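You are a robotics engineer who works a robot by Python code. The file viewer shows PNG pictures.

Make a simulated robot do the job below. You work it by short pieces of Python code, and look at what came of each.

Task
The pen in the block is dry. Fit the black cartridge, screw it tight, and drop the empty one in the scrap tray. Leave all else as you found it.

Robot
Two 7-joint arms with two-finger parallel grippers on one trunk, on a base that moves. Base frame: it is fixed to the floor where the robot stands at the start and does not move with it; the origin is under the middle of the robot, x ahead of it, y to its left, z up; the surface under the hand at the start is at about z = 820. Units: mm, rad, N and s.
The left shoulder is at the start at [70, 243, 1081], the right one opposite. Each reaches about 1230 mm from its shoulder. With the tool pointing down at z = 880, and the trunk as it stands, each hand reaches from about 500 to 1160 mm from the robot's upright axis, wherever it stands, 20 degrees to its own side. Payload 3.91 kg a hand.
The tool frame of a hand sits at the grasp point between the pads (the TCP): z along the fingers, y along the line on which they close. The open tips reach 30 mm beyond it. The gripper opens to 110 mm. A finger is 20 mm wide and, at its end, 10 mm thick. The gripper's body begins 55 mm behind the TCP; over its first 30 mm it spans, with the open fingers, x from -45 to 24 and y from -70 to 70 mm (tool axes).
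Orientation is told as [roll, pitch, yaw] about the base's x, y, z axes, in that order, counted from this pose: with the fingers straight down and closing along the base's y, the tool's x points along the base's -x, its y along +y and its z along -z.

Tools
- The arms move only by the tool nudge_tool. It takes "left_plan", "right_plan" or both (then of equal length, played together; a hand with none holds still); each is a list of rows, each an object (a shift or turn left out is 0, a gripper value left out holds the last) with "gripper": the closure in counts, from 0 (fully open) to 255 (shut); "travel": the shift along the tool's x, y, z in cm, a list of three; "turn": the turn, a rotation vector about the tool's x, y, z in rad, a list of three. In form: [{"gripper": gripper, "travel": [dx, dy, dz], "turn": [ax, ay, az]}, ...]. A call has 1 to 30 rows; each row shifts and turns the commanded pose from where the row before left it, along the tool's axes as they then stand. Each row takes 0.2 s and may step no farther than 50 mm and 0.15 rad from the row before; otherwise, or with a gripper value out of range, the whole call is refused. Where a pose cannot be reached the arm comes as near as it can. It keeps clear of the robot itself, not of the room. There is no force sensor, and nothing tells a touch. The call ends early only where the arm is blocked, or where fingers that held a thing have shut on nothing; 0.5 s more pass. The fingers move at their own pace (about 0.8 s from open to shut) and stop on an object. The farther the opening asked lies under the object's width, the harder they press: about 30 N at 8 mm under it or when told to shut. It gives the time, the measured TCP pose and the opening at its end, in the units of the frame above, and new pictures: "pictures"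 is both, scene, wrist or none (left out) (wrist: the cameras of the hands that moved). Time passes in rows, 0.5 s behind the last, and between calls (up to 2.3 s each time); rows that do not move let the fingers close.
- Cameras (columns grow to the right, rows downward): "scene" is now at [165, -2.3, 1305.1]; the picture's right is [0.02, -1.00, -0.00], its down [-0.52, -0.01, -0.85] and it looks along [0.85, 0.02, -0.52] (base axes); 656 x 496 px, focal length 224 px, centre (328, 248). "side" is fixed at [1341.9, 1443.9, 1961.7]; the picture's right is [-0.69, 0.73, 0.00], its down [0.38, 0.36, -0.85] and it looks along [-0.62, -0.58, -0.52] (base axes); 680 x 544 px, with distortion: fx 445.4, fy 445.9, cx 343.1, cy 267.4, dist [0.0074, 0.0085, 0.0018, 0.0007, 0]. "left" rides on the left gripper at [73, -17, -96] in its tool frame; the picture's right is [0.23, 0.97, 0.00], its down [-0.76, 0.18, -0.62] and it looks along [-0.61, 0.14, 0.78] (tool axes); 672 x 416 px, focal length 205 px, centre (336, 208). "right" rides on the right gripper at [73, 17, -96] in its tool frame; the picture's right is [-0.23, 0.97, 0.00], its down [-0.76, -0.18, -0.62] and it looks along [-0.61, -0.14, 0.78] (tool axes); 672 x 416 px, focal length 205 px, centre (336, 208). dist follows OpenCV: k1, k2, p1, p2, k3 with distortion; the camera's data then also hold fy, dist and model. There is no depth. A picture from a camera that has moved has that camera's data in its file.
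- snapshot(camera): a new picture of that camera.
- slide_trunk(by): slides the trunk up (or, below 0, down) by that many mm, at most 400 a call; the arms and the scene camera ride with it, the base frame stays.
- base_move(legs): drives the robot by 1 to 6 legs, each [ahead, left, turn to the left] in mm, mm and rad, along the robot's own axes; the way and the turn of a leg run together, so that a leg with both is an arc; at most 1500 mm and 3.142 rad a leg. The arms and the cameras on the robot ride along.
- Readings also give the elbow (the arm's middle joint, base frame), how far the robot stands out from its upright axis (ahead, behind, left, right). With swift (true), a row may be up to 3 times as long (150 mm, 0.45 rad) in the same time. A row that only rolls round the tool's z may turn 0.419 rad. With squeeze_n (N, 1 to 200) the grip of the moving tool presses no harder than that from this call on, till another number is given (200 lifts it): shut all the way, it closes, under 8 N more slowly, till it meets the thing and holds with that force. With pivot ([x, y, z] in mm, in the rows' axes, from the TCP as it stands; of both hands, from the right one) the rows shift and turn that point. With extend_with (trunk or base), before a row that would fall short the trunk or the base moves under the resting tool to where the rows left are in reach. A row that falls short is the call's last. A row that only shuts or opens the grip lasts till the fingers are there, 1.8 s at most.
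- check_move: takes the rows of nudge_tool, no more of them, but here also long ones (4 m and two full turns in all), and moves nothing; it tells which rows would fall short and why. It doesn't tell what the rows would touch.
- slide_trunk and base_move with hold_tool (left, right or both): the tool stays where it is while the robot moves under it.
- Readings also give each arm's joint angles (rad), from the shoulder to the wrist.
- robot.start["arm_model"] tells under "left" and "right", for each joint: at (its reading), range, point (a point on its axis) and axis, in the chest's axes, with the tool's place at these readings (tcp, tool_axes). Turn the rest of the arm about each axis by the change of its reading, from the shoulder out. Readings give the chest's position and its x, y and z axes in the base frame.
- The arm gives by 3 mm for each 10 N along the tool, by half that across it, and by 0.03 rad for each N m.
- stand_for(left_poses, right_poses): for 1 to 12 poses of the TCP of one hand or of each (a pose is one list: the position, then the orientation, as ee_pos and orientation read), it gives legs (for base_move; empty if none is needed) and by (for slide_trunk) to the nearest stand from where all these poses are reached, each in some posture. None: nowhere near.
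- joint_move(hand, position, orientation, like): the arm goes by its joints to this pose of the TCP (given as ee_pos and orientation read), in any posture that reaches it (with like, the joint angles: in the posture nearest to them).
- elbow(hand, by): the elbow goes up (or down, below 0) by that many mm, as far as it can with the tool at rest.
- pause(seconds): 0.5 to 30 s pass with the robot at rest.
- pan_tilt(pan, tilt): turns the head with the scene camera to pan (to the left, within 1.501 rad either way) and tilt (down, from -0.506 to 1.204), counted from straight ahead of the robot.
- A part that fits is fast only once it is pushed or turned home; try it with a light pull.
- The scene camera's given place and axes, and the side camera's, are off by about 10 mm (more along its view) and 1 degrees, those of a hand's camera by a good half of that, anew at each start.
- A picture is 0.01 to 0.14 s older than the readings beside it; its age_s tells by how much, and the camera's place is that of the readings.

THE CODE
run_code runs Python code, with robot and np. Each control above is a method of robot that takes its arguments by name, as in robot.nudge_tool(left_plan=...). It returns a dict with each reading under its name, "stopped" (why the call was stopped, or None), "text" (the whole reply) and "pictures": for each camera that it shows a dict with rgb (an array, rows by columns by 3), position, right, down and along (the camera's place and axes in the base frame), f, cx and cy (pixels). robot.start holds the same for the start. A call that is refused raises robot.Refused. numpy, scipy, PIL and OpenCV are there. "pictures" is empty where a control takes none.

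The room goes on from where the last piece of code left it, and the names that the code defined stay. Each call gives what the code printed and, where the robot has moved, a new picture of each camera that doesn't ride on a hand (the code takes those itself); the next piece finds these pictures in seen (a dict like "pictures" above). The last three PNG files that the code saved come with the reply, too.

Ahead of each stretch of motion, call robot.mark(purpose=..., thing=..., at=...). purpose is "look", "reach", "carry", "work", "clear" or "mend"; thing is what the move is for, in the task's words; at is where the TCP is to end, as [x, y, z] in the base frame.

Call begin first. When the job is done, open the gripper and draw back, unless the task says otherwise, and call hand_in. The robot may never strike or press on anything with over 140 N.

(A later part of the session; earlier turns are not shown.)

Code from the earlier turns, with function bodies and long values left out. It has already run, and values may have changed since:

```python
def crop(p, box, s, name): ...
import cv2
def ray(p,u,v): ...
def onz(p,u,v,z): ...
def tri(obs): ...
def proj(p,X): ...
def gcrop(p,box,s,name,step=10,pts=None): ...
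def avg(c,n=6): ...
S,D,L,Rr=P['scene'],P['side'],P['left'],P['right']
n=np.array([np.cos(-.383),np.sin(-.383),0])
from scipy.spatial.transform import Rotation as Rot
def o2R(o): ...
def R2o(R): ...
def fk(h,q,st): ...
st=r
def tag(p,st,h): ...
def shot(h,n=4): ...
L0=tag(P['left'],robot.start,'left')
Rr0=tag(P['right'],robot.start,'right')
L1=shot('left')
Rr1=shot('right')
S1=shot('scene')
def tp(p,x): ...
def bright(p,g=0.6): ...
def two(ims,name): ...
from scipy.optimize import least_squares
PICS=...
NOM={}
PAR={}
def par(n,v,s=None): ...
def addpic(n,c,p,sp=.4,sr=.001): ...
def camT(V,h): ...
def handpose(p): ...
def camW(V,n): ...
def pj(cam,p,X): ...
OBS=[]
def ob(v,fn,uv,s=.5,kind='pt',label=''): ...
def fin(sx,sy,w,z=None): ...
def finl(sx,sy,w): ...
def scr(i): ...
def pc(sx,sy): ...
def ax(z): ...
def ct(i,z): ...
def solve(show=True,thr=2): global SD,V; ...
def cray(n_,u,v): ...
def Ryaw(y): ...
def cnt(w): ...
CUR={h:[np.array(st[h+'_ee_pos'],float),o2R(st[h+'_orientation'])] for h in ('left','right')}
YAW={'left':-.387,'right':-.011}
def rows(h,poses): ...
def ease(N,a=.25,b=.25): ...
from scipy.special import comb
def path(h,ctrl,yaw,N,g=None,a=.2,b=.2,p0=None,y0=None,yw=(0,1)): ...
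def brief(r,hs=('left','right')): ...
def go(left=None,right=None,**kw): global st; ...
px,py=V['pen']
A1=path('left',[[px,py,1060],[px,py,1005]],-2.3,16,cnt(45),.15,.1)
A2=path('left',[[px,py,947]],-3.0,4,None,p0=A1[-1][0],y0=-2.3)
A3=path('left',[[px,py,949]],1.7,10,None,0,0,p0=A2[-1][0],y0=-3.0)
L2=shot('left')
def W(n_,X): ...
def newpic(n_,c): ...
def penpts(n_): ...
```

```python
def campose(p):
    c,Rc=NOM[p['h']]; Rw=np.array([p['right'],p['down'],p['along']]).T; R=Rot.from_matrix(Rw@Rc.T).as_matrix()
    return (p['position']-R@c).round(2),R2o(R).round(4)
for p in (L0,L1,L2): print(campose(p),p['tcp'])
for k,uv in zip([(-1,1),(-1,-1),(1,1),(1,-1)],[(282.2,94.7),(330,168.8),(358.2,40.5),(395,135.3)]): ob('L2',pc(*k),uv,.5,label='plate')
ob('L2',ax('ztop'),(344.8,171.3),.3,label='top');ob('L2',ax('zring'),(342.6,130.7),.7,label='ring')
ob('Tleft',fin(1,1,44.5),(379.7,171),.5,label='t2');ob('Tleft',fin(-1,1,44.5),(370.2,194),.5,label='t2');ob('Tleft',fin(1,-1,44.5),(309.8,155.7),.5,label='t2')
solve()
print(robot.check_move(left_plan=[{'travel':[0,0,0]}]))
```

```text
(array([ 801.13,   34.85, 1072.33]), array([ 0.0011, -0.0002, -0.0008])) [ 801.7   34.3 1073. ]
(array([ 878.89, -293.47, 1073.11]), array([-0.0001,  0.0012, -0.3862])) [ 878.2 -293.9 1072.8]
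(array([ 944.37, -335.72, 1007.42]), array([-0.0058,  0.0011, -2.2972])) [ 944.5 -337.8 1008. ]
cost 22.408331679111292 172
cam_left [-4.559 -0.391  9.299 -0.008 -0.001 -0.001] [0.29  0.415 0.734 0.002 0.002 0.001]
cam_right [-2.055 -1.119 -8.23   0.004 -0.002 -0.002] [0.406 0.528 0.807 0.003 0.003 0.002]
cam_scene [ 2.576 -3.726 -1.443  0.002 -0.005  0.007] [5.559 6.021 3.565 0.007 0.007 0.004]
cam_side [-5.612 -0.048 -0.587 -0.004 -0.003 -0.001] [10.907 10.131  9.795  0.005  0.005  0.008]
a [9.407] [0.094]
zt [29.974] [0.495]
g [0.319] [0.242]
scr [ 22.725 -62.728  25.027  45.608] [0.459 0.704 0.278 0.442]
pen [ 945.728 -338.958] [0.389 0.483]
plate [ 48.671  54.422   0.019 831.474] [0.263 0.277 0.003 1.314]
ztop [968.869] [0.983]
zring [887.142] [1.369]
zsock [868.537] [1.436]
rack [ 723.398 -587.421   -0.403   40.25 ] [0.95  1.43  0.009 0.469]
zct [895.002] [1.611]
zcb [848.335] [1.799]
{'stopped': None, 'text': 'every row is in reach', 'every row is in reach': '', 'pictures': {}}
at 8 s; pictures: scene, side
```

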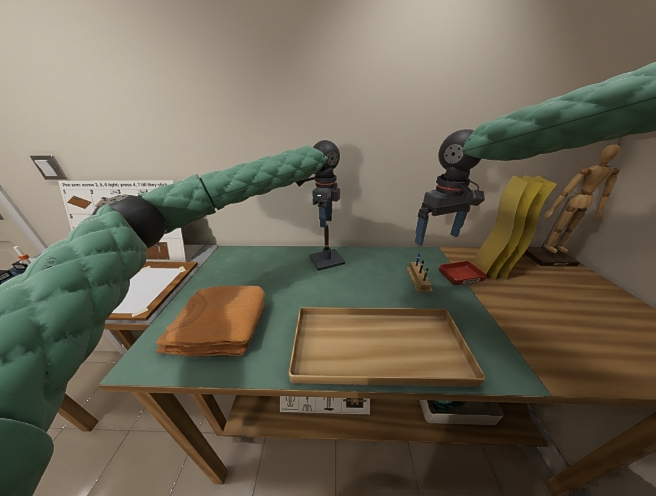

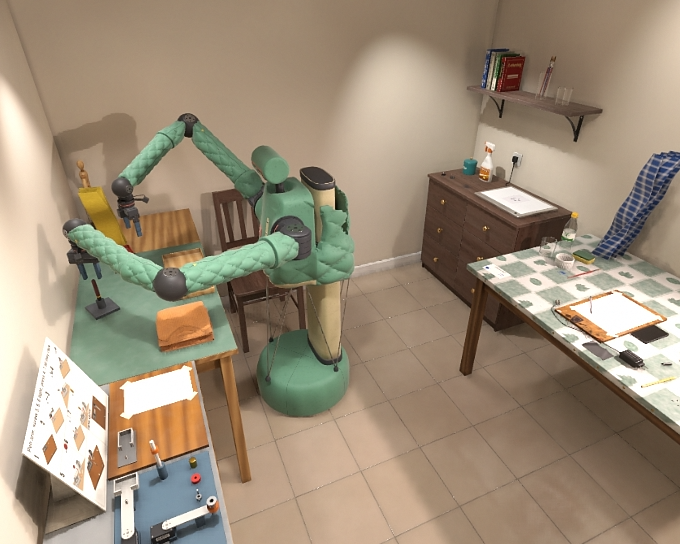

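```python
def truepose(n_):
    p=PICS[n_][1];t,R=handpose(p);d=V['pic_'+n_];return [t+d[:3],Rot.from_rotvec(d[3:]).as_matrix()@R]
def rebase(h,n_):
    CUR[h]=truepose(n_);y=R2o(CUR[h][1])[2];YAW[h]+=(y-YAW[h]+np.pi)%(2*np.pi)-np.pi;print('rebased',CUR[h][0].round(2),R2o(CUR[h][1]).round(4))
def newpic(n_,c):
    p=shot(c);addpic(n_,c,p,.5,.0012);V['pic_'+n_]=np.zeros(6)
    if c in NOM: print(n_,'cam-derived',campose(p),'read',p['tcp'])
    return p
rebase('left','L2')
px,py=V['pen']
r=go(left=path('left',[[px,py,990],[px,py,950]],-3.0,7,None,.2,.3))
L3=newpic('L3','left')
axp=[pj(camT(V,'left'),L3,[0,0,z]) for z in (-20,0,30,60)]
gcrop(L3,(0,0,672,416),2,'a.png',50,penpts('L3'))
gcrop(bright(L3),(270,50,430,260),5,'b.png',10,penpts('L3'))
print(np.round(penpts('L3'),1),np.round(axp,1))
```

```text
rebased [ 944.49 -337.17 1007.7 ] [-0.0044  0.0001 -2.2977]
t 10.0 stopped None trunk [-526.0, 414.0]
left [945.6, -340.1, 947.2] [-0.001, 0.003, -3.006] w 44.5 q [1.578, 0.41, -1.454, 1.438, 1.55, -1.682, -1.593] elb [821.5, 150.3, 1087.1] cmd [ 945.7 -339.   950. ] -3.0
L3 cam-derived (array([ 945.74, -337.74,  947.3 ]), array([-0.0005,  0.0013, -3.0055])) read [ 945.6 -340.1  947.2]
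[[276.9 158.1]
 [368.8 187.2]
 [297.7  50.5]
 [415.5 102. ]
 [345.  232.5]
 [341.5 156.8]
 [341.  147.3]] [[344.8 230. ]
 [343.6 204.1]
 [342.3 176.3]
 [341.4 156.7]]
at 10 s; pictures: scene, side, a.png, b.png
```

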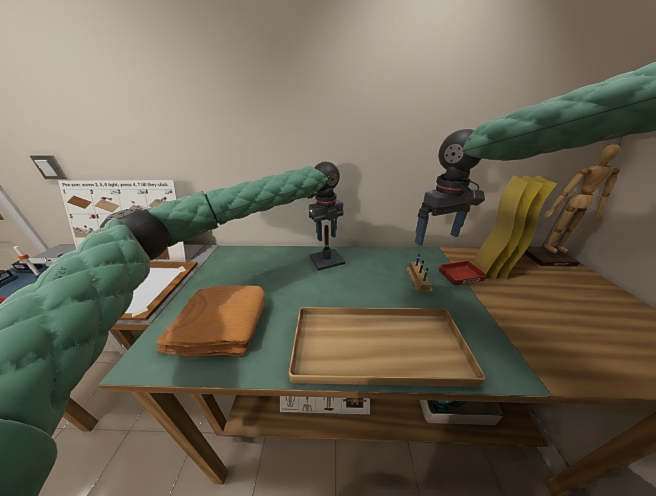

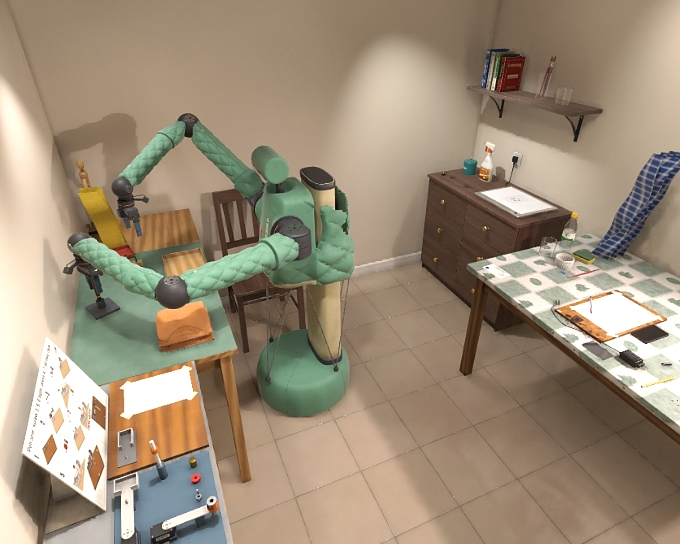

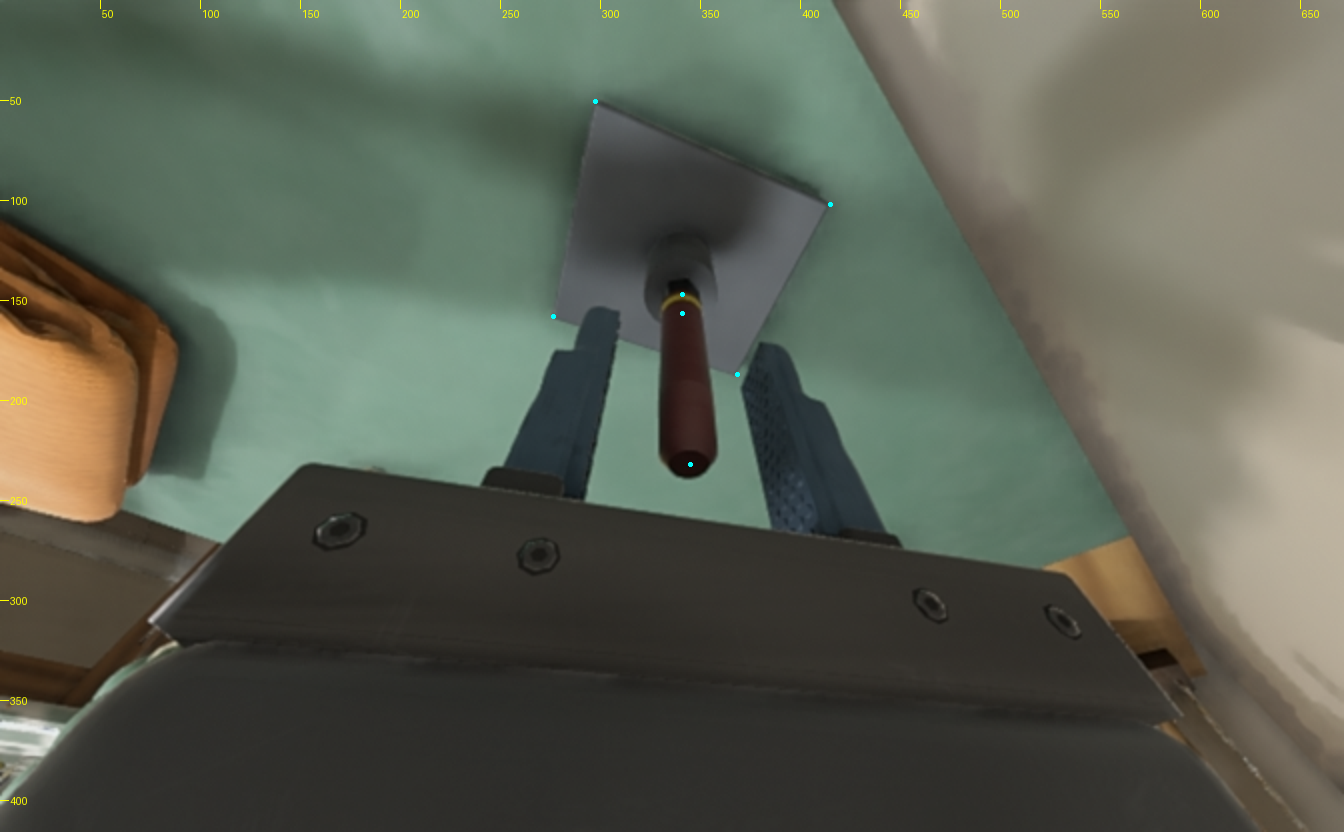

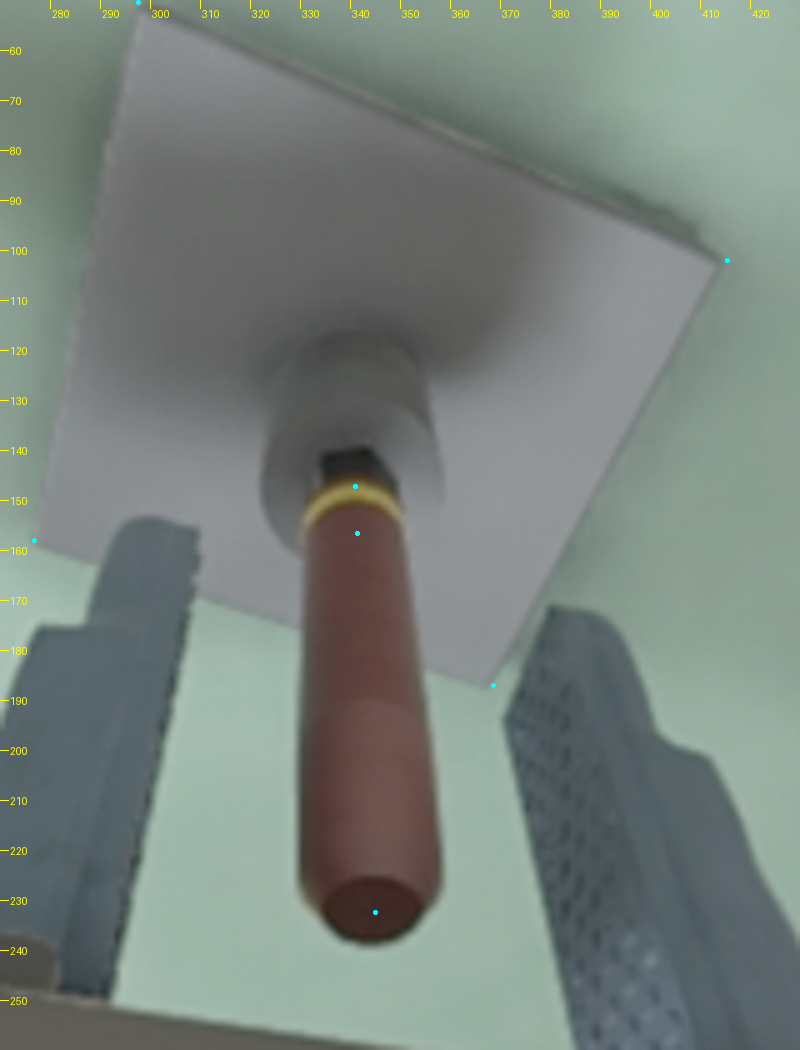

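```python
for k,uv in zip([(-1,1),(-1,-1),(1,1),(1,-1)],[(277.3,158.7),(367.3,187.3),(297.8,51),(414,102.5)]): ob('L3',pc(*k),uv,.5,label='plate')
ob('L3',ax('ztop'),(344.3,231.9),.3,label='top');ob('L3',ax('zring'),(340.9,156.3),.7,label='ring');ob('L3',ax('zsock'),(340.5,146.5),.7,label='sock')
solve()
t,R=truepose('L3');print(t,R2o(R))
for z in ('ztop','zring'): print(R.T@(ax(z)(V)-t))
S3=shot('scene');D3=shot('side')
two([gcrop(S3,(300,190,352,276),10,None,10),gcrop(D3,(60,230,130,325),9,None,10)],'a.png')
```

```text
cost 26.956226330506965 186
cam_left [-4.69  -0.213  9.079 -0.006 -0.    -0.001] [0.263 0.407 0.731 0.002 0.002 0.001]
cam_right [-1.992 -0.949 -8.493  0.005 -0.003 -0.002] [0.404 0.523 0.805 0.003 0.003 0.002]
cam_scene [ 2.714 -3.628 -1.862  0.001 -0.005  0.007] [5.569 6.018 3.553 0.007 0.007 0.004]
cam_side [-5.285  0.481 -1.624 -0.004 -0.003 -0.002] [10.864 10.082  9.731  0.005  0.005  0.007]
a [9.417] [0.095]
zt [29.981] [0.495]
g [0.397] [0.242]
scr [ 22.606 -62.875  25.114  45.757] [0.442 0.701 0.271 0.429]
pen [ 945.644 -338.799] [0.32  0.365]
plate [ 48.809  54.278   0.018 830.923] [0.235 0.25  0.003 1.128]
ztop [968.763] [0.792]
zring [886.437] [1.15]
zsock [867.636] [1.239]
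rack [ 723.195 -587.43    -0.403   40.275] [0.933 1.422 0.009 0.468]
zct [894.776] [1.576]
zcb [848.045] [1.758]
[ 945.96015254 -338.99871705  947.54834056] [-0.00058871  0.00255825 -3.00563555]
[ -0.23173264  -0.25343787 -21.21493211]
[-0.44234135 -0.20497241 61.11033658]
at 10 s; pictures: a.png
```

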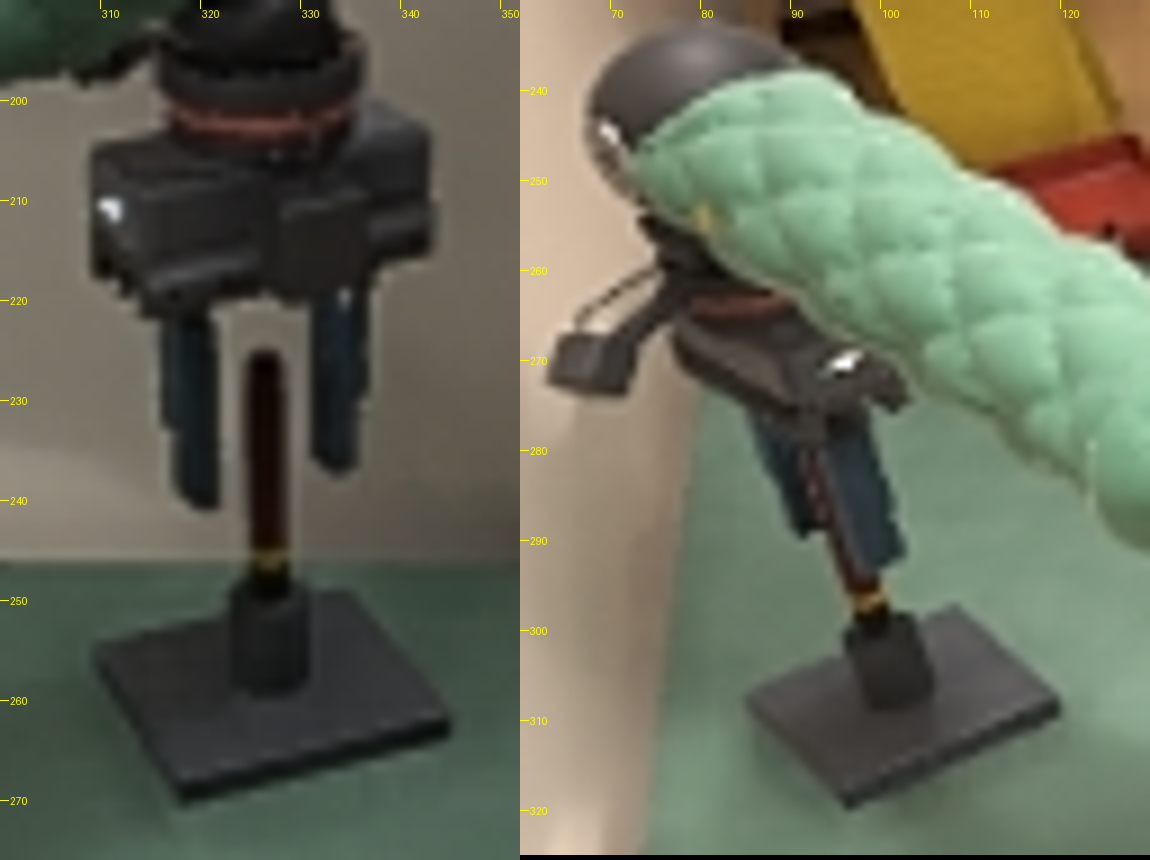

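```python
rebase('left','L3')
def hold(h,g,N=1): return [(CUR[h][0].copy(),CUR[h][1].copy(),g)]*N
def spin(h,dy,N,dz=0,g=None,a=.15,b=.15,start=None):
    p,R=CUR[h] if start is None else start[:2]
    return [(p+np.array([0,0,dz*s]),R@Rot.from_rotvec([0,0,-dy*s]).as_matrix(),g) for s in ease(N,a,b)]
robot.mark(purpose="work",thing="pen barrel",at=[float(x) for x in CUR['left'][0]])
r=go(left=hold('left',255)+spin('left',.36,3,0,None,.3,0))
L4=newpic('L4','left')
two([gcrop(bright(L3),(260,40,430,260),4,None,10,penpts('L3')),gcrop(bright(L4),(260,40,430,260),4,None,10,penpts('L4'))],'a.png')
```

```text
rebased [ 945.96 -339.    947.55] [-0.0006  0.0026 -3.0056]
t 11.7 stopped None trunk [-526.0, 414.0]
left [947.0, -339.2, 948.7] [-0.001, 0.003, -2.641] w 15.1 q [1.585, 0.41, -1.459, 1.436, 1.559, -1.682, -1.23] elb [821.0, 149.2, 1089.7] cmd [ 946.  -339.   947.5] -2.646
L4 cam-derived (array([ 945.65, -337.46,  948.82]), array([-0.0027,  0.0019, -2.6423])) read [ 947.  -339.2  948.7]
at 12 s; pictures: scene, side, a.png
```

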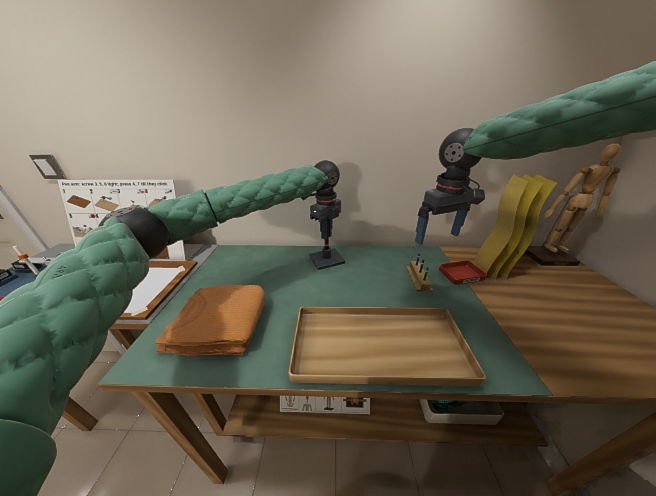

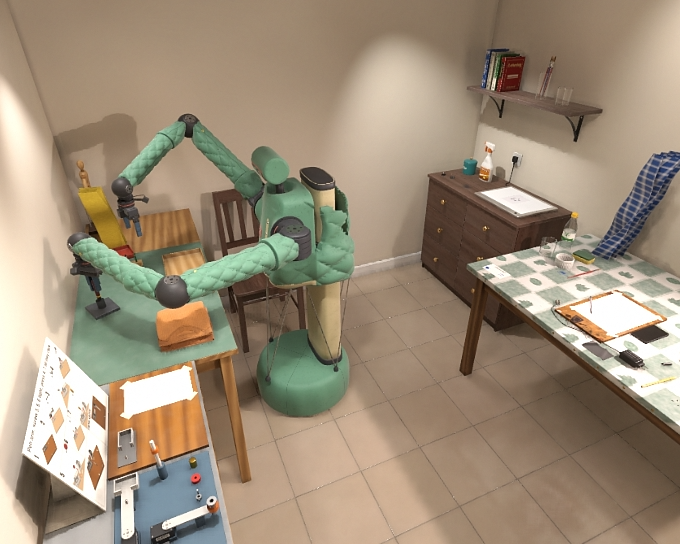

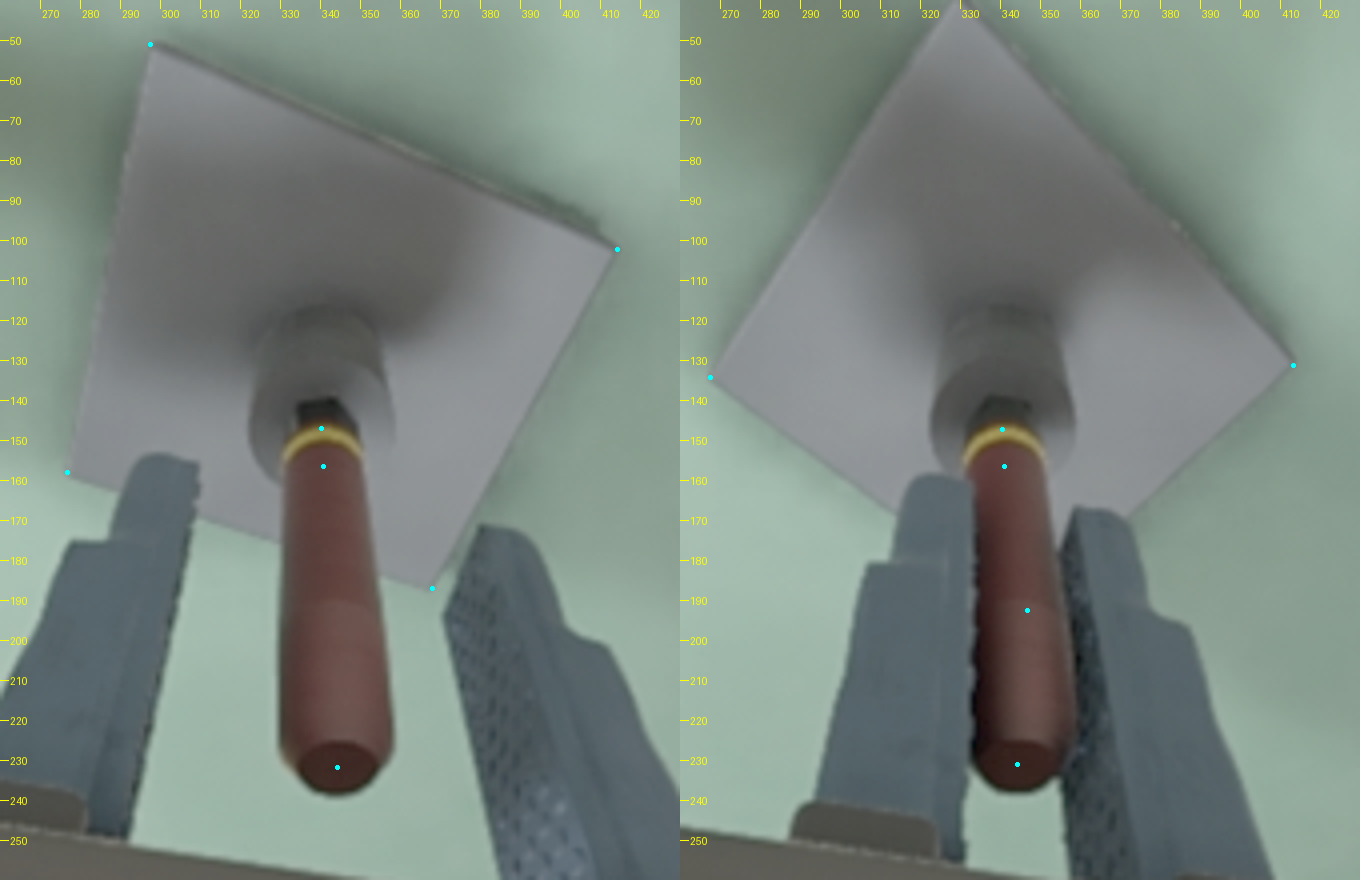

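```python
robot.mark(purpose="work",thing="pen barrel",at=[float(x) for x in CUR['left'][0]+[0,0,1.5]])
try:
    r=go(left=spin('left',4.15,13,1.5,None,.15,.15))
except robot.Refused as e:
    print('refused',e)
else:
    L5=newpic('L5','left');S5=shot('scene')
    two([gcrop(bright(L4),(260,40,430,260),4,None,10,penpts('L4')),gcrop(bright(L5),(260,40,430,260),4,None,10,penpts('L5'))],'a.png')
    two([gcrop(bright(S3),(300,210,352,276),12,None,10),gcrop(bright(S5),(300,210,352,276),12,None,10)],'b.png')
```

```text
t 14.6 stopped None trunk [-526.0, 414.0]
left [947.7, -340.2, 951.3] [0.001, -0.005, 1.511] w 15.1 q [1.564, 0.407, -1.428, 1.433, 1.538, -1.707, 2.923] elb [821.6, 149.1, 1080.4] cmd [ 946. -339.  949.] 1.504
L5 cam-derived (array([ 947.63, -338.08,  950.06]), array([-0.001 , -0.0037,  1.5105])) read [ 947.7 -340.2  951.3]
at 15 s; pictures: scene, side, a.png, b.png
```

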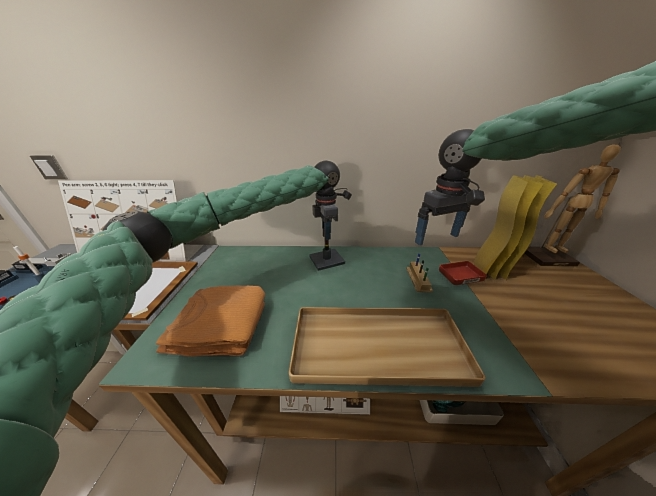

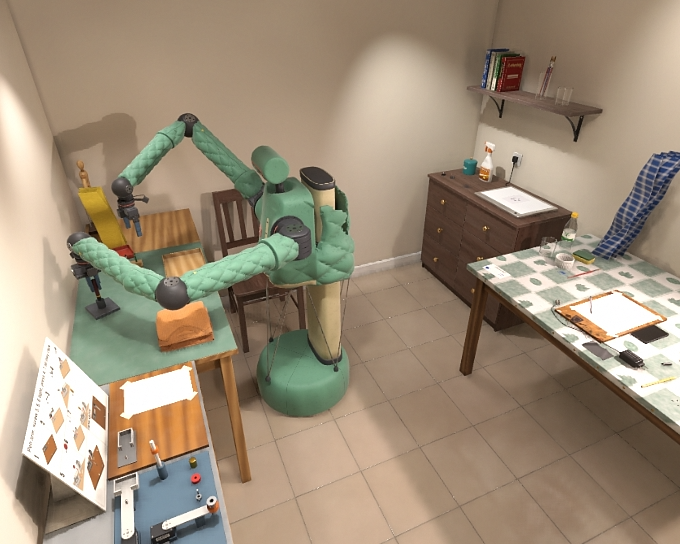

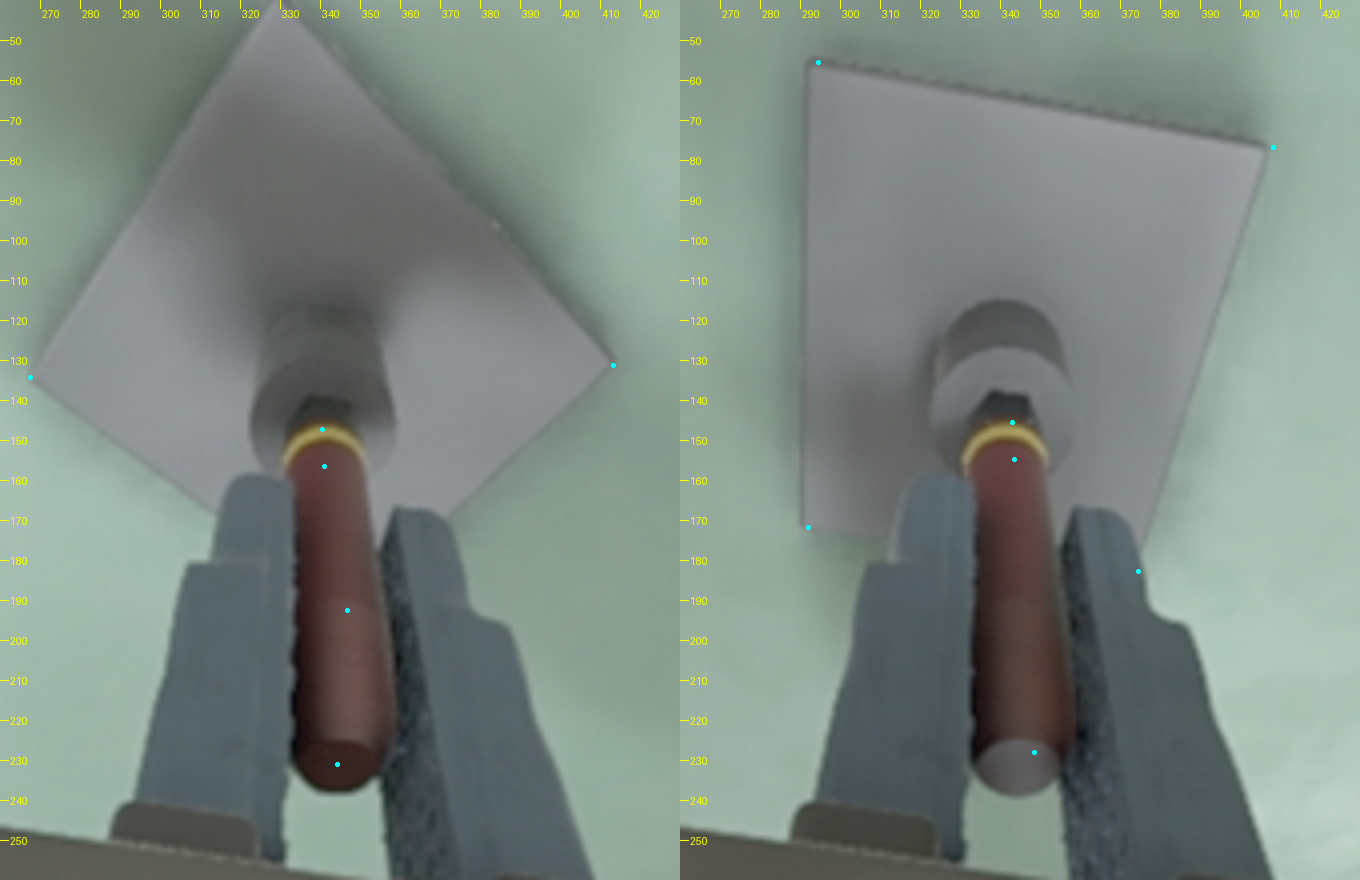

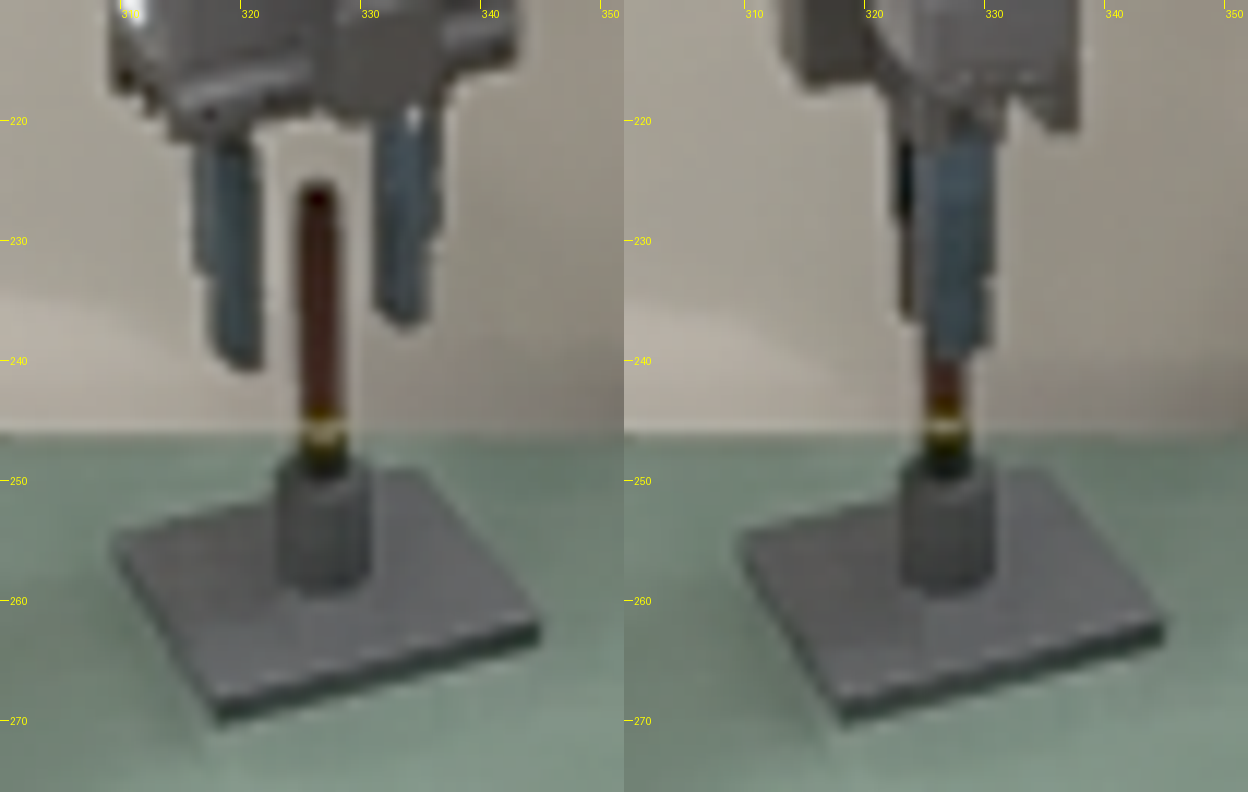

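```python
from scipy.ndimage import map_coordinates, gaussian_filter
def samp(img,uv): return map_coordinates(img,[uv[...,1]-.5,uv[...,0]-.5],order=1,mode='nearest')
def edgepts(img,uvs,nrm,Lh=4,minc=.03):
    # step edge along normals, by area; img rises along nrm
    s=np.linspace(-Lh,Lh,8*Lh+1);out=[]
    for uv,nn in zip(uvs,nrm):
        pr=samp(img,uv+s[:,None]*nn);a,b=pr[:4].mean(),pr[-4:].mean()
        if b-a<minc or not(3<uv[0]<img.shape[1]-3 and 3<uv[1]<img.shape[0]-3): out.append([np.nan]*2);continue
        f=(pr-a)/(b-a);i=np.where((f[:-1]<.5)&(f[1:]>=.5))[0]
        if len(i)!=1: out.append([np.nan]*2);continue
        i=i[0];out.append(uv+(s[i]+(.5-f[i])/(f[i+1]-f[i])*(s[1]-s[0]))*nn)
    return np.array(out)
def fitplate(n_,x0=None):
    p=PICS[n_][1];cam=camW(V,n_);im=p['rgb'].astype(float)
    ch=(im[...,1]-.5*(im[...,0]+im[...,2]))/255
    a,b,th,z=V['plate'];x=np.array([*V['pen'],z,th]) if x0 is None else np.array(x0,float)
    def cor(x): return np.array([[x[0]+sx*a*np.cos(x[3])-sy*b*np.sin(x[3]),x[1]+sx*a*np.sin(x[3])+sy*b*np.cos(x[3]),x[2]] for sx,sy in [(-1,-1),(1,-1),(1,1),(-1,1)]])
    def segs(x):
        C=cor(x);o=[]
        for i in range(4):
            A,B=C[i].copy(),C[(i+1)%4].copy();m=(A+B)/2;out=m-np.array([*x[:3]])
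            if (cam[0]-m)@out>0: A[2]-=10;B[2]-=10
            o.append(pj(cam,p,np.array([A,B])))
        return o
    for it in range(3):
        E=[];c0=pj(cam,p,x[:3])
        for q in segs(x):
            d=q[1]-q[0];nn=np.array([-d[1],d[0]])/np.linalg.norm(d)
            if nn@(q[0]-c0)<0: nn=-nn
            uv=q[0]+np.linspace(.08,.92,40)[:,None]*d
            ins=np.stack([samp(im[...,k],uv-4*nn) for k in range(3)],-1)
            ok=(np.abs(ins[:,2]-ins[:,0])/ins.mean(1)<.22)
            e=edgepts(ch,uv[ok],[nn]*ok.sum(),4,.02).reshape(-1,2);E.append(e[~np.isnan(e[:,0])])
        def res(x):
            o=[]
            for q,e in zip(segs(x),E):
                d=q[1]-q[0];o.append((e-q[0])@np.array([-d[1],d[0]])/np.linalg.norm(d))
            return np.concatenate(o)
        so=least_squares(res,x,loss='soft_l1',f_scale=.3,x_scale=[1,1,1,.02]);x=so.x
    t,R=truepose(n_)
    print(n_,'plate',x.round(3),'rms',so.fun.std().round(2),[len(e) for e in E],'in tool',(R.T@(x[:3]-t)).round(2))
    return x
for n_ in ('L1','L2','L3','L4','L5'): fitplate(n_)
two([gcrop(bright(p),(322,130,364,245),8,None,10) for p in (L3,L4,L5)],'a.png')
two([gcrop(bright(p,.45),(320,125,362,165),12,None,10) for p in (L3,L4,L5)],'b.png')
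```

```text
L1 plate [ 944.713 -338.513  834.561    0.021] rms 0.15 [40, 30, 40, 40] in tool [-78.75 -17.02 238.24]
L2 plate [ 946.589 -337.693  836.652    0.023] rms 0.21 [26, 40, 40, 40] in tool [  1.07   2.84 170.9 ]
L3 plate [ 946.182 -338.382  833.491    0.018] rms 0.26 [38, 40, 40, 18] in tool [  0.01  -0.51 114.06]
L4 plate [ 947.086 -337.77   834.879    0.024] rms 0.22 [27, 40, 40, 24] in tool [  0.63   0.02 113.87]
L5 plate [ 947.706 -339.421  835.562    0.018] rms 0.27 [40, 40, 9, 39] in tool [  0.81  -0.12 115.15]
at 15 s; pictures: a.png, b.png
```

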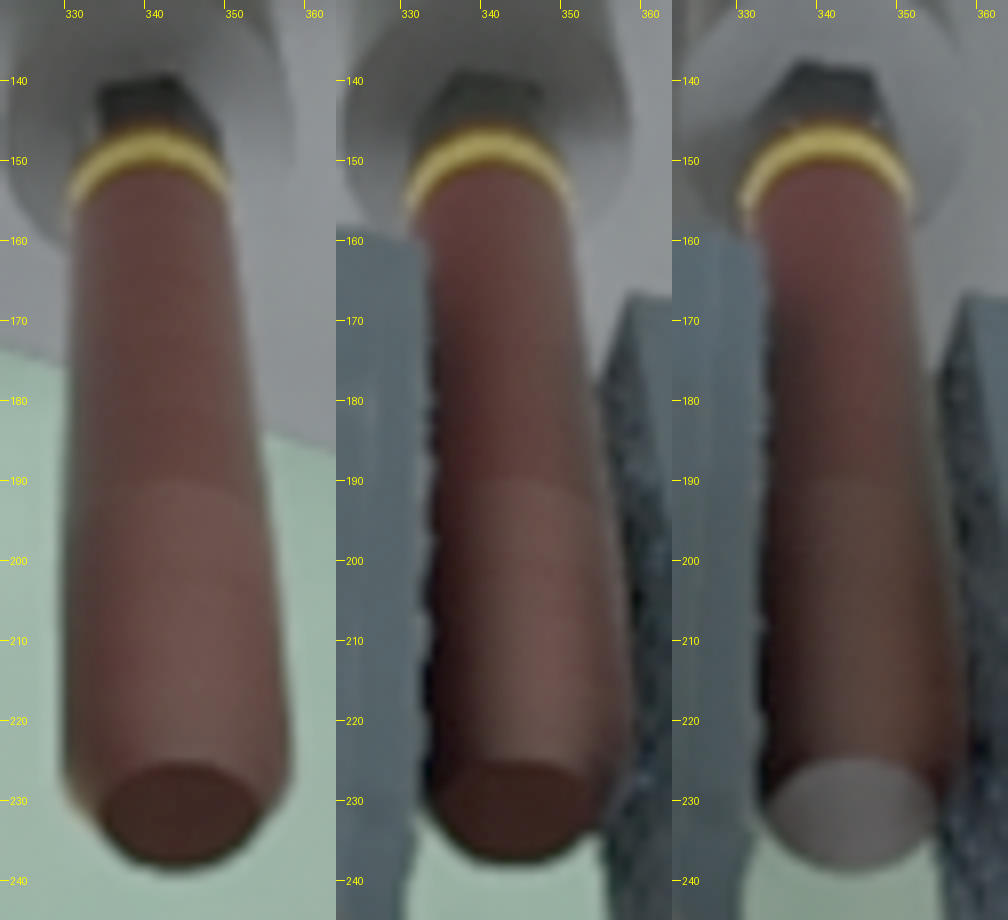

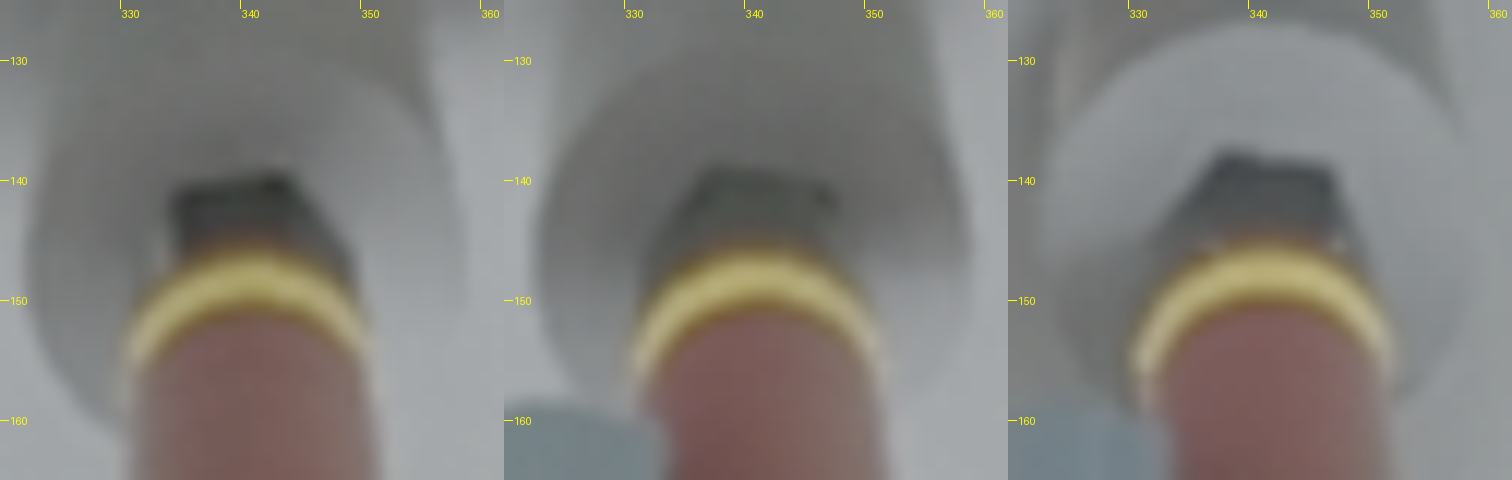

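```python
def shift(a,b,box):
    A=cv2.cvtColor(a['rgb'],cv2.COLOR_RGB2GRAY).astype(np.float32)[box[1]:box[3],box[0]:box[2]];B=cv2.cvtColor(b['rgb'],cv2.COLOR_RGB2GRAY).astype(np.float32)[box[1]:box[3],box[0]:box[2]]
    M=np.eye(2,3,dtype=np.float32)
    cc,M=cv2.findTransformECC(A,B,M,cv2.MOTION_TRANSLATION,(3,100,1e-6),None,3);return M[:,2].round(2),round(cc,3)
D5=shot('side')
for nm,box in [('plate',(304,251,350,275)),('rack',(402,250,436,295)),('tray',(290,300,330,330))]:
    print(nm,shift(S1,S3,box),shift(S3,S5,box))
for nm,box in [('plate',(80,302,125,325)),('cloth',(150,325,190,355))]:
    print(nm,shift(D,D3,box),shift(D3,D5,box))
print(st['text'])
```

```text
plate (array([-0.47, -1.  ], dtype=float32), 0.7) (array([-0.05, -0.01], dtype=float32), 0.997)
rack (array([ 0.1 , -0.13], dtype=float32), 0.979) (array([ 0.01, -0.03], dtype=float32), 0.998)
tray (array([ 0.03, -0.11], dtype=float32), 0.988) (array([-0.02,  0.  ], dtype=float32), 0.998)
plate (array([-0.45,  0.09], dtype=float32), 0.815) (array([0.27, 0.09], dtype=float32), 0.958)
cloth (array([ 0.21, -0.98], dtype=float32), 0.819) (array([ 0.01, -0.02], dtype=float32), 0.999)
t: 14.6
left_ee_pos: [947.7, -340.2, 951.3]
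left_orientation: [0.001, -0.005, 1.511]
left_grip_width: 15.1
left_joint angles: [1.564, 0.407, -1.428, 1.433, 1.538, -1.707, 2.923]
left_elbow: [821.6, 149.1, 1080.4]
right_ee_pos: [666.9, -552.8, 1042.1]
right_orientation: [-0.002, 0.003, -0.011]
right_grip_width: 109.9
right_joint angles: [-0.604, 2.405, 0.614, 1.962, 2.138, -1.192, 0.403]
right_elbow: [209.1, -696.7, 1403.0]
left joints allow a turn about the tool's z of: [5.76, 0.0]
trunk travel left (down, up): [-526.0, 414.0]
robot x, y, heading: [121.5, -26.9, -0.383]
stands out: [945.0, 270.0, 509.0, 692.0]
chest position: [133.6, -30.1, 1078.6]
chest axes: [[0.9263, -0.3767, -0.0103], [0.3767, 0.9263, 0.0016], [0.0089, -0.0054, 0.9999]]
head pan, tilt: [0.016, 0.538]
at 15 s; pictures: none, as the robot has not moved
```

```python
robot.mark(purpose="work",thing="pen barrel",at=[float(x) for x in CUR['left'][0]+[0,0,3]])
r=go(left=spin('left',0,2,3,None,0,0))
L6=newpic('L6','left');S6=shot('scene');fitplate('L6')
two([gcrop(bright(p),(322,120,364,245),7,None,10) for p in (L5,L6)]+[gcrop(bright(p),(314,225,340,276),14,None,10) for p in (S5,S6)],'a.png')
print(shift(S5,S6,(304,251,350,275)),shift(L5,L6,(280,45,420,135)),shift(L5,L6,(335,215,353,245)))
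```

```text
t 15.4 stopped None trunk [-526.0, 414.0]
left [946.8, -339.3, 952.4] [-0.001, -0.003, 1.509] w 15.1 q [1.566, 0.407, -1.424, 1.435, 1.539, -1.709, 2.92] elb [823.2, 146.1, 1083.8] cmd [ 946. -339.  952.] 1.504
L6 cam-derived (array([ 948.06, -338.2 ,  953.23]), array([-0.0005, -0.0033,  1.5094])) read [ 946.8 -339.3  952.4]
L6 plate [ 947.663 -339.159  834.125    0.02 ] rms 0.26 [40, 40, 9, 39] in tool [  0.76  -0.15 118.68]
(array([-0.06,  0.01], dtype=float32), 0.998) (array([-0.2 , -0.52], dtype=float32), 0.992) (array([-0.2 , -0.02], dtype=float32), 0.995)
at 15 s; pictures: scene, side, a.png
```

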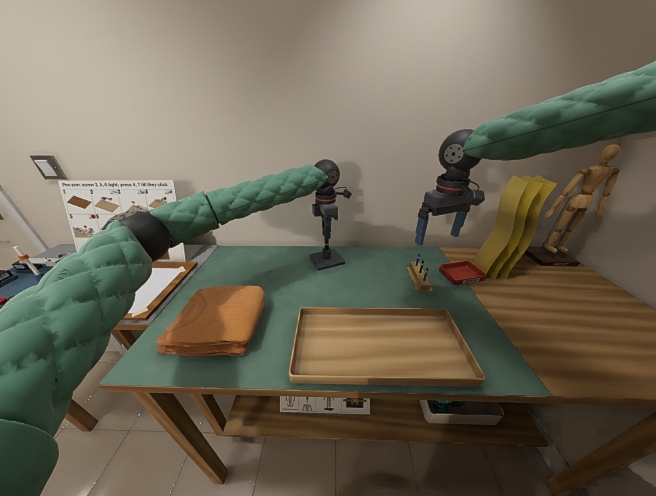

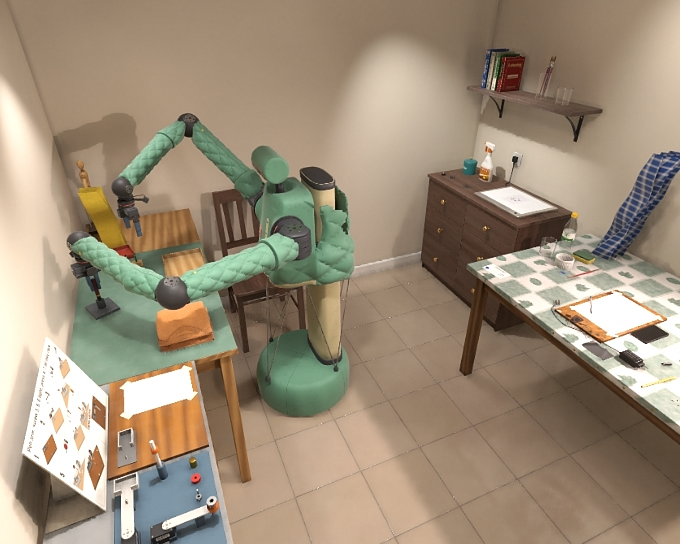

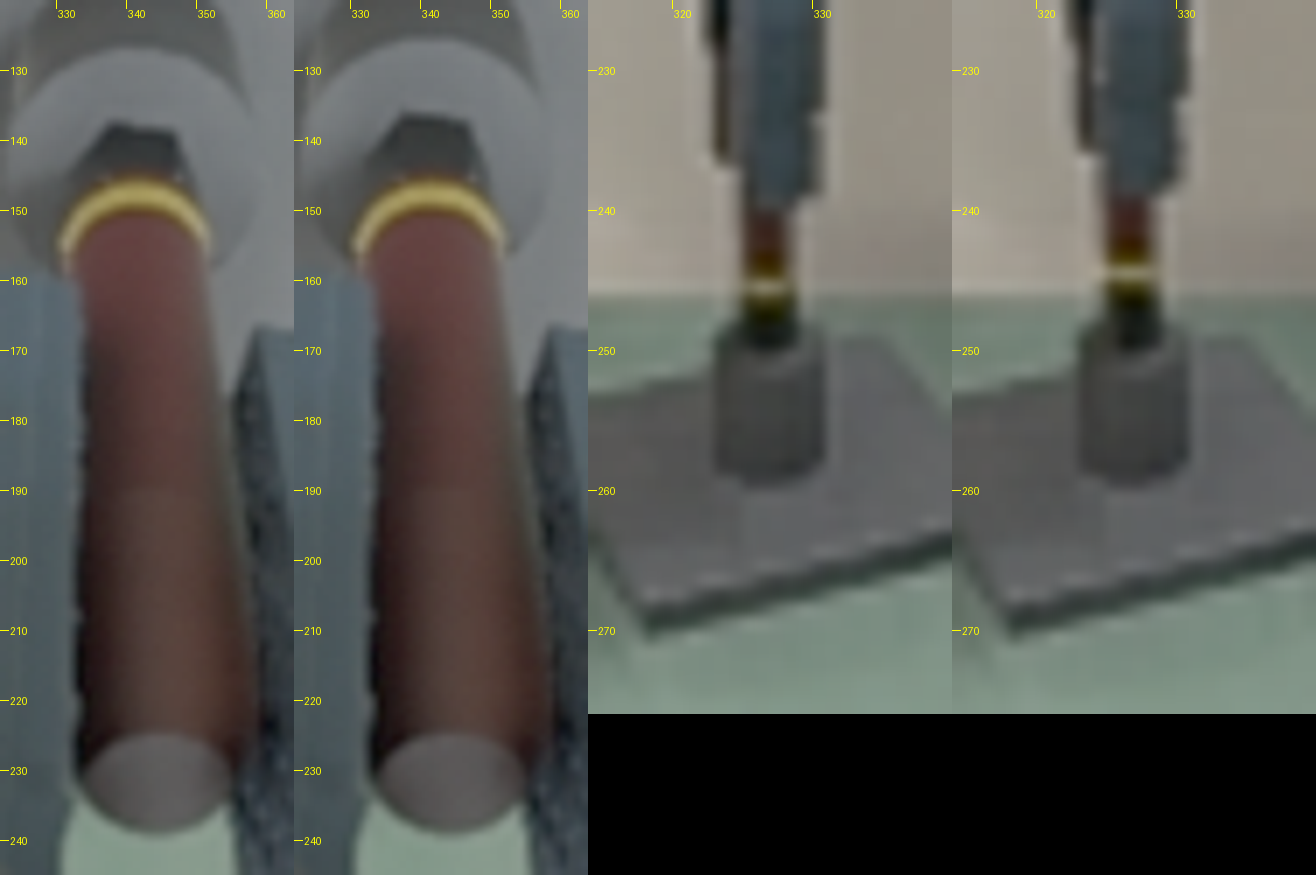

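```python
L6b=shot('left',16)
def stretch(p,lo,hi):
    q=dict(p);q['rgb']=np.clip((p['rgb'].astype(float)-lo)/(hi-lo)*255,0,255).astype(np.uint8);return q
two([gcrop(stretch(p,0,90),(326,130,356,160),17,None,5) for p in (L4,L5,L6b)],'a.png')
D6=shot('side',10);S6=shot('scene',10)
two([gcrop(stretch(p,0,140),(88,286,110,312),17,None,5) for p in (D,D5,D6)]+[gcrop(stretch(S6,0,110),(316,235,338,261),17,None,5)],'b.png')
```

```text
at 15 s; pictures: a.png, b.png
```

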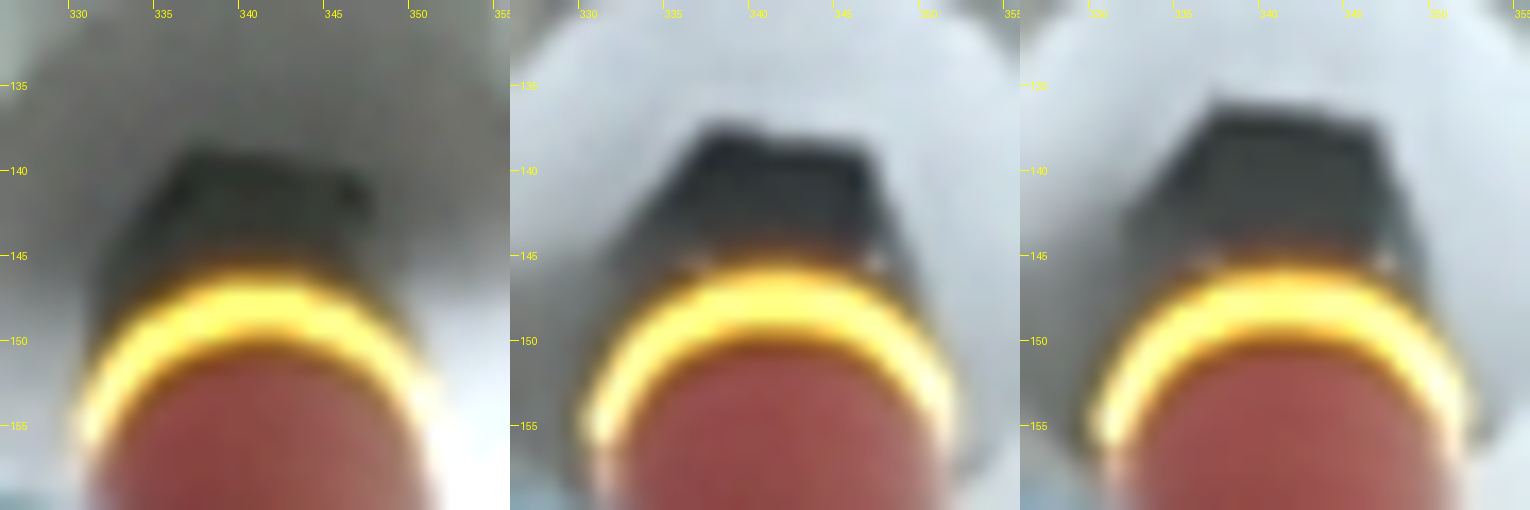

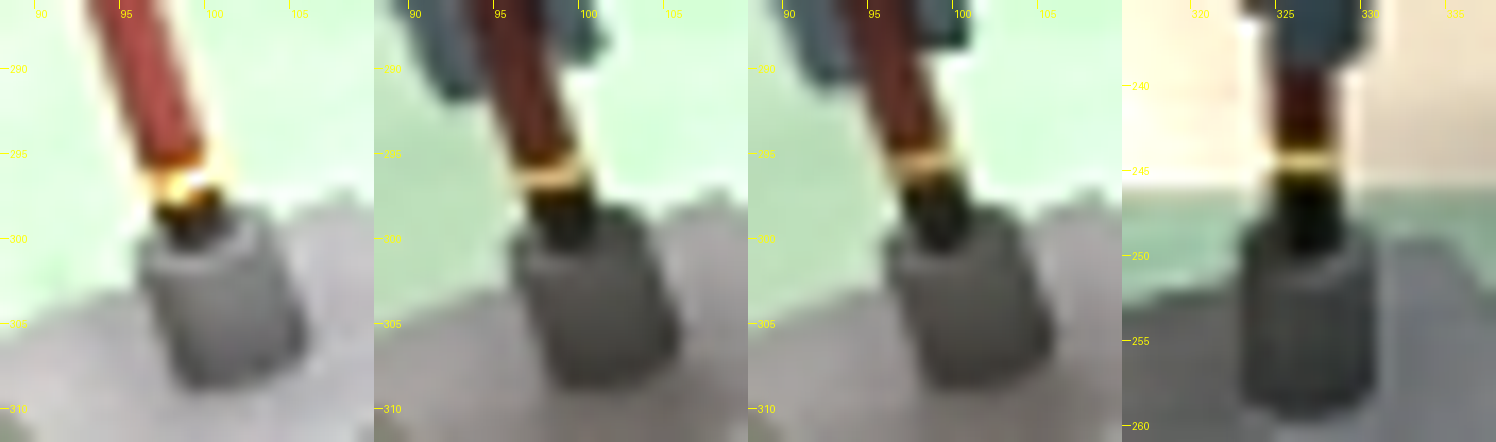

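```python
def chain(*fs):
    out=[]
    for f in fs: out+=f(out[-1] if out else None)
    return out
def SP(h,dy,N,dz=0,g=None,a=.15,b=.15): return lambda s: spin(h,dy,N,dz,g,a,b,s)
def GR(h,g): return lambda s:[((CUR[h] if s is None else s)[0].copy(),(CUR[h] if s is None else s)[1].copy(),g)]
robot.mark(purpose="work",thing="pen barrel",at=[946,-339,954])
r=go(left=chain(SP('left',0,2,-3,None,0,0),GR('left',cnt(28)),SP('left',-4.5,13)))
L7=newpic('L7','left');fitplate('L7')
r=go(left=chain(GR('left',255),SP('left',4.5,14,2),SP('left',0,2,3,None,0,0)))
L8=newpic('L8','left');fitplate('L8');S8=shot('scene')
two([gcrop(stretch(p,0,90),(326,130,356,160),17,None,5) for p in (L6b,L7,L8)],'a.png')
two([gcrop(bright(p),(322,120,364,245),7,None,10) for p in (L3,L7,L8)]+[gcrop(bright(p),(314,225,340,276),14,None,10) for p in (S8,)],'b.png')
```

```text
t 19.2 stopped None trunk [-526.0, 414.0]
left [947.0, -340.3, 950.5] [-0.002, 0.001, -2.997] w 28.2 q [1.587, 0.41, -1.464, 1.436, 1.562, -1.679, -1.583] elb [820.3, 151.4, 1094.3] cmd [ 946. -339.  949.] -2.996
L7 cam-derived (array([ 946.16, -338.05,  949.91]), array([-0.0033,  0.0019, -2.9943])) read [ 947.  -340.3  950.5]
L7 plate [ 947.127 -338.464  833.623    0.021] rms 0.21 [34, 40, 40, 19] in tool [  0.51  -0.29 116.6 ]
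t 23.3 stopped None trunk [-526.0, 414.0]
left [945.3, -340.7, 954.7] [-0.004, -0.001, 1.508] w 14.7 q [1.567, 0.407, -1.426, 1.436, 1.536, -1.707, 2.92] elb [821.3, 147.7, 1083.6] cmd [ 946. -339.  954.] 1.504
L8 cam-derived (array([ 946.78, -338.3 ,  955.53]), array([-0.0055, -0.0003,  1.5073])) read [ 945.3 -340.7  954.7]
L8 plate [ 946.457 -339.485  834.52     0.018] rms 0.24 [40, 40, 9, 40] in tool [  0.05   0.11 120.61]
at 23 s; pictures: scene, side, a.png, b.png
```

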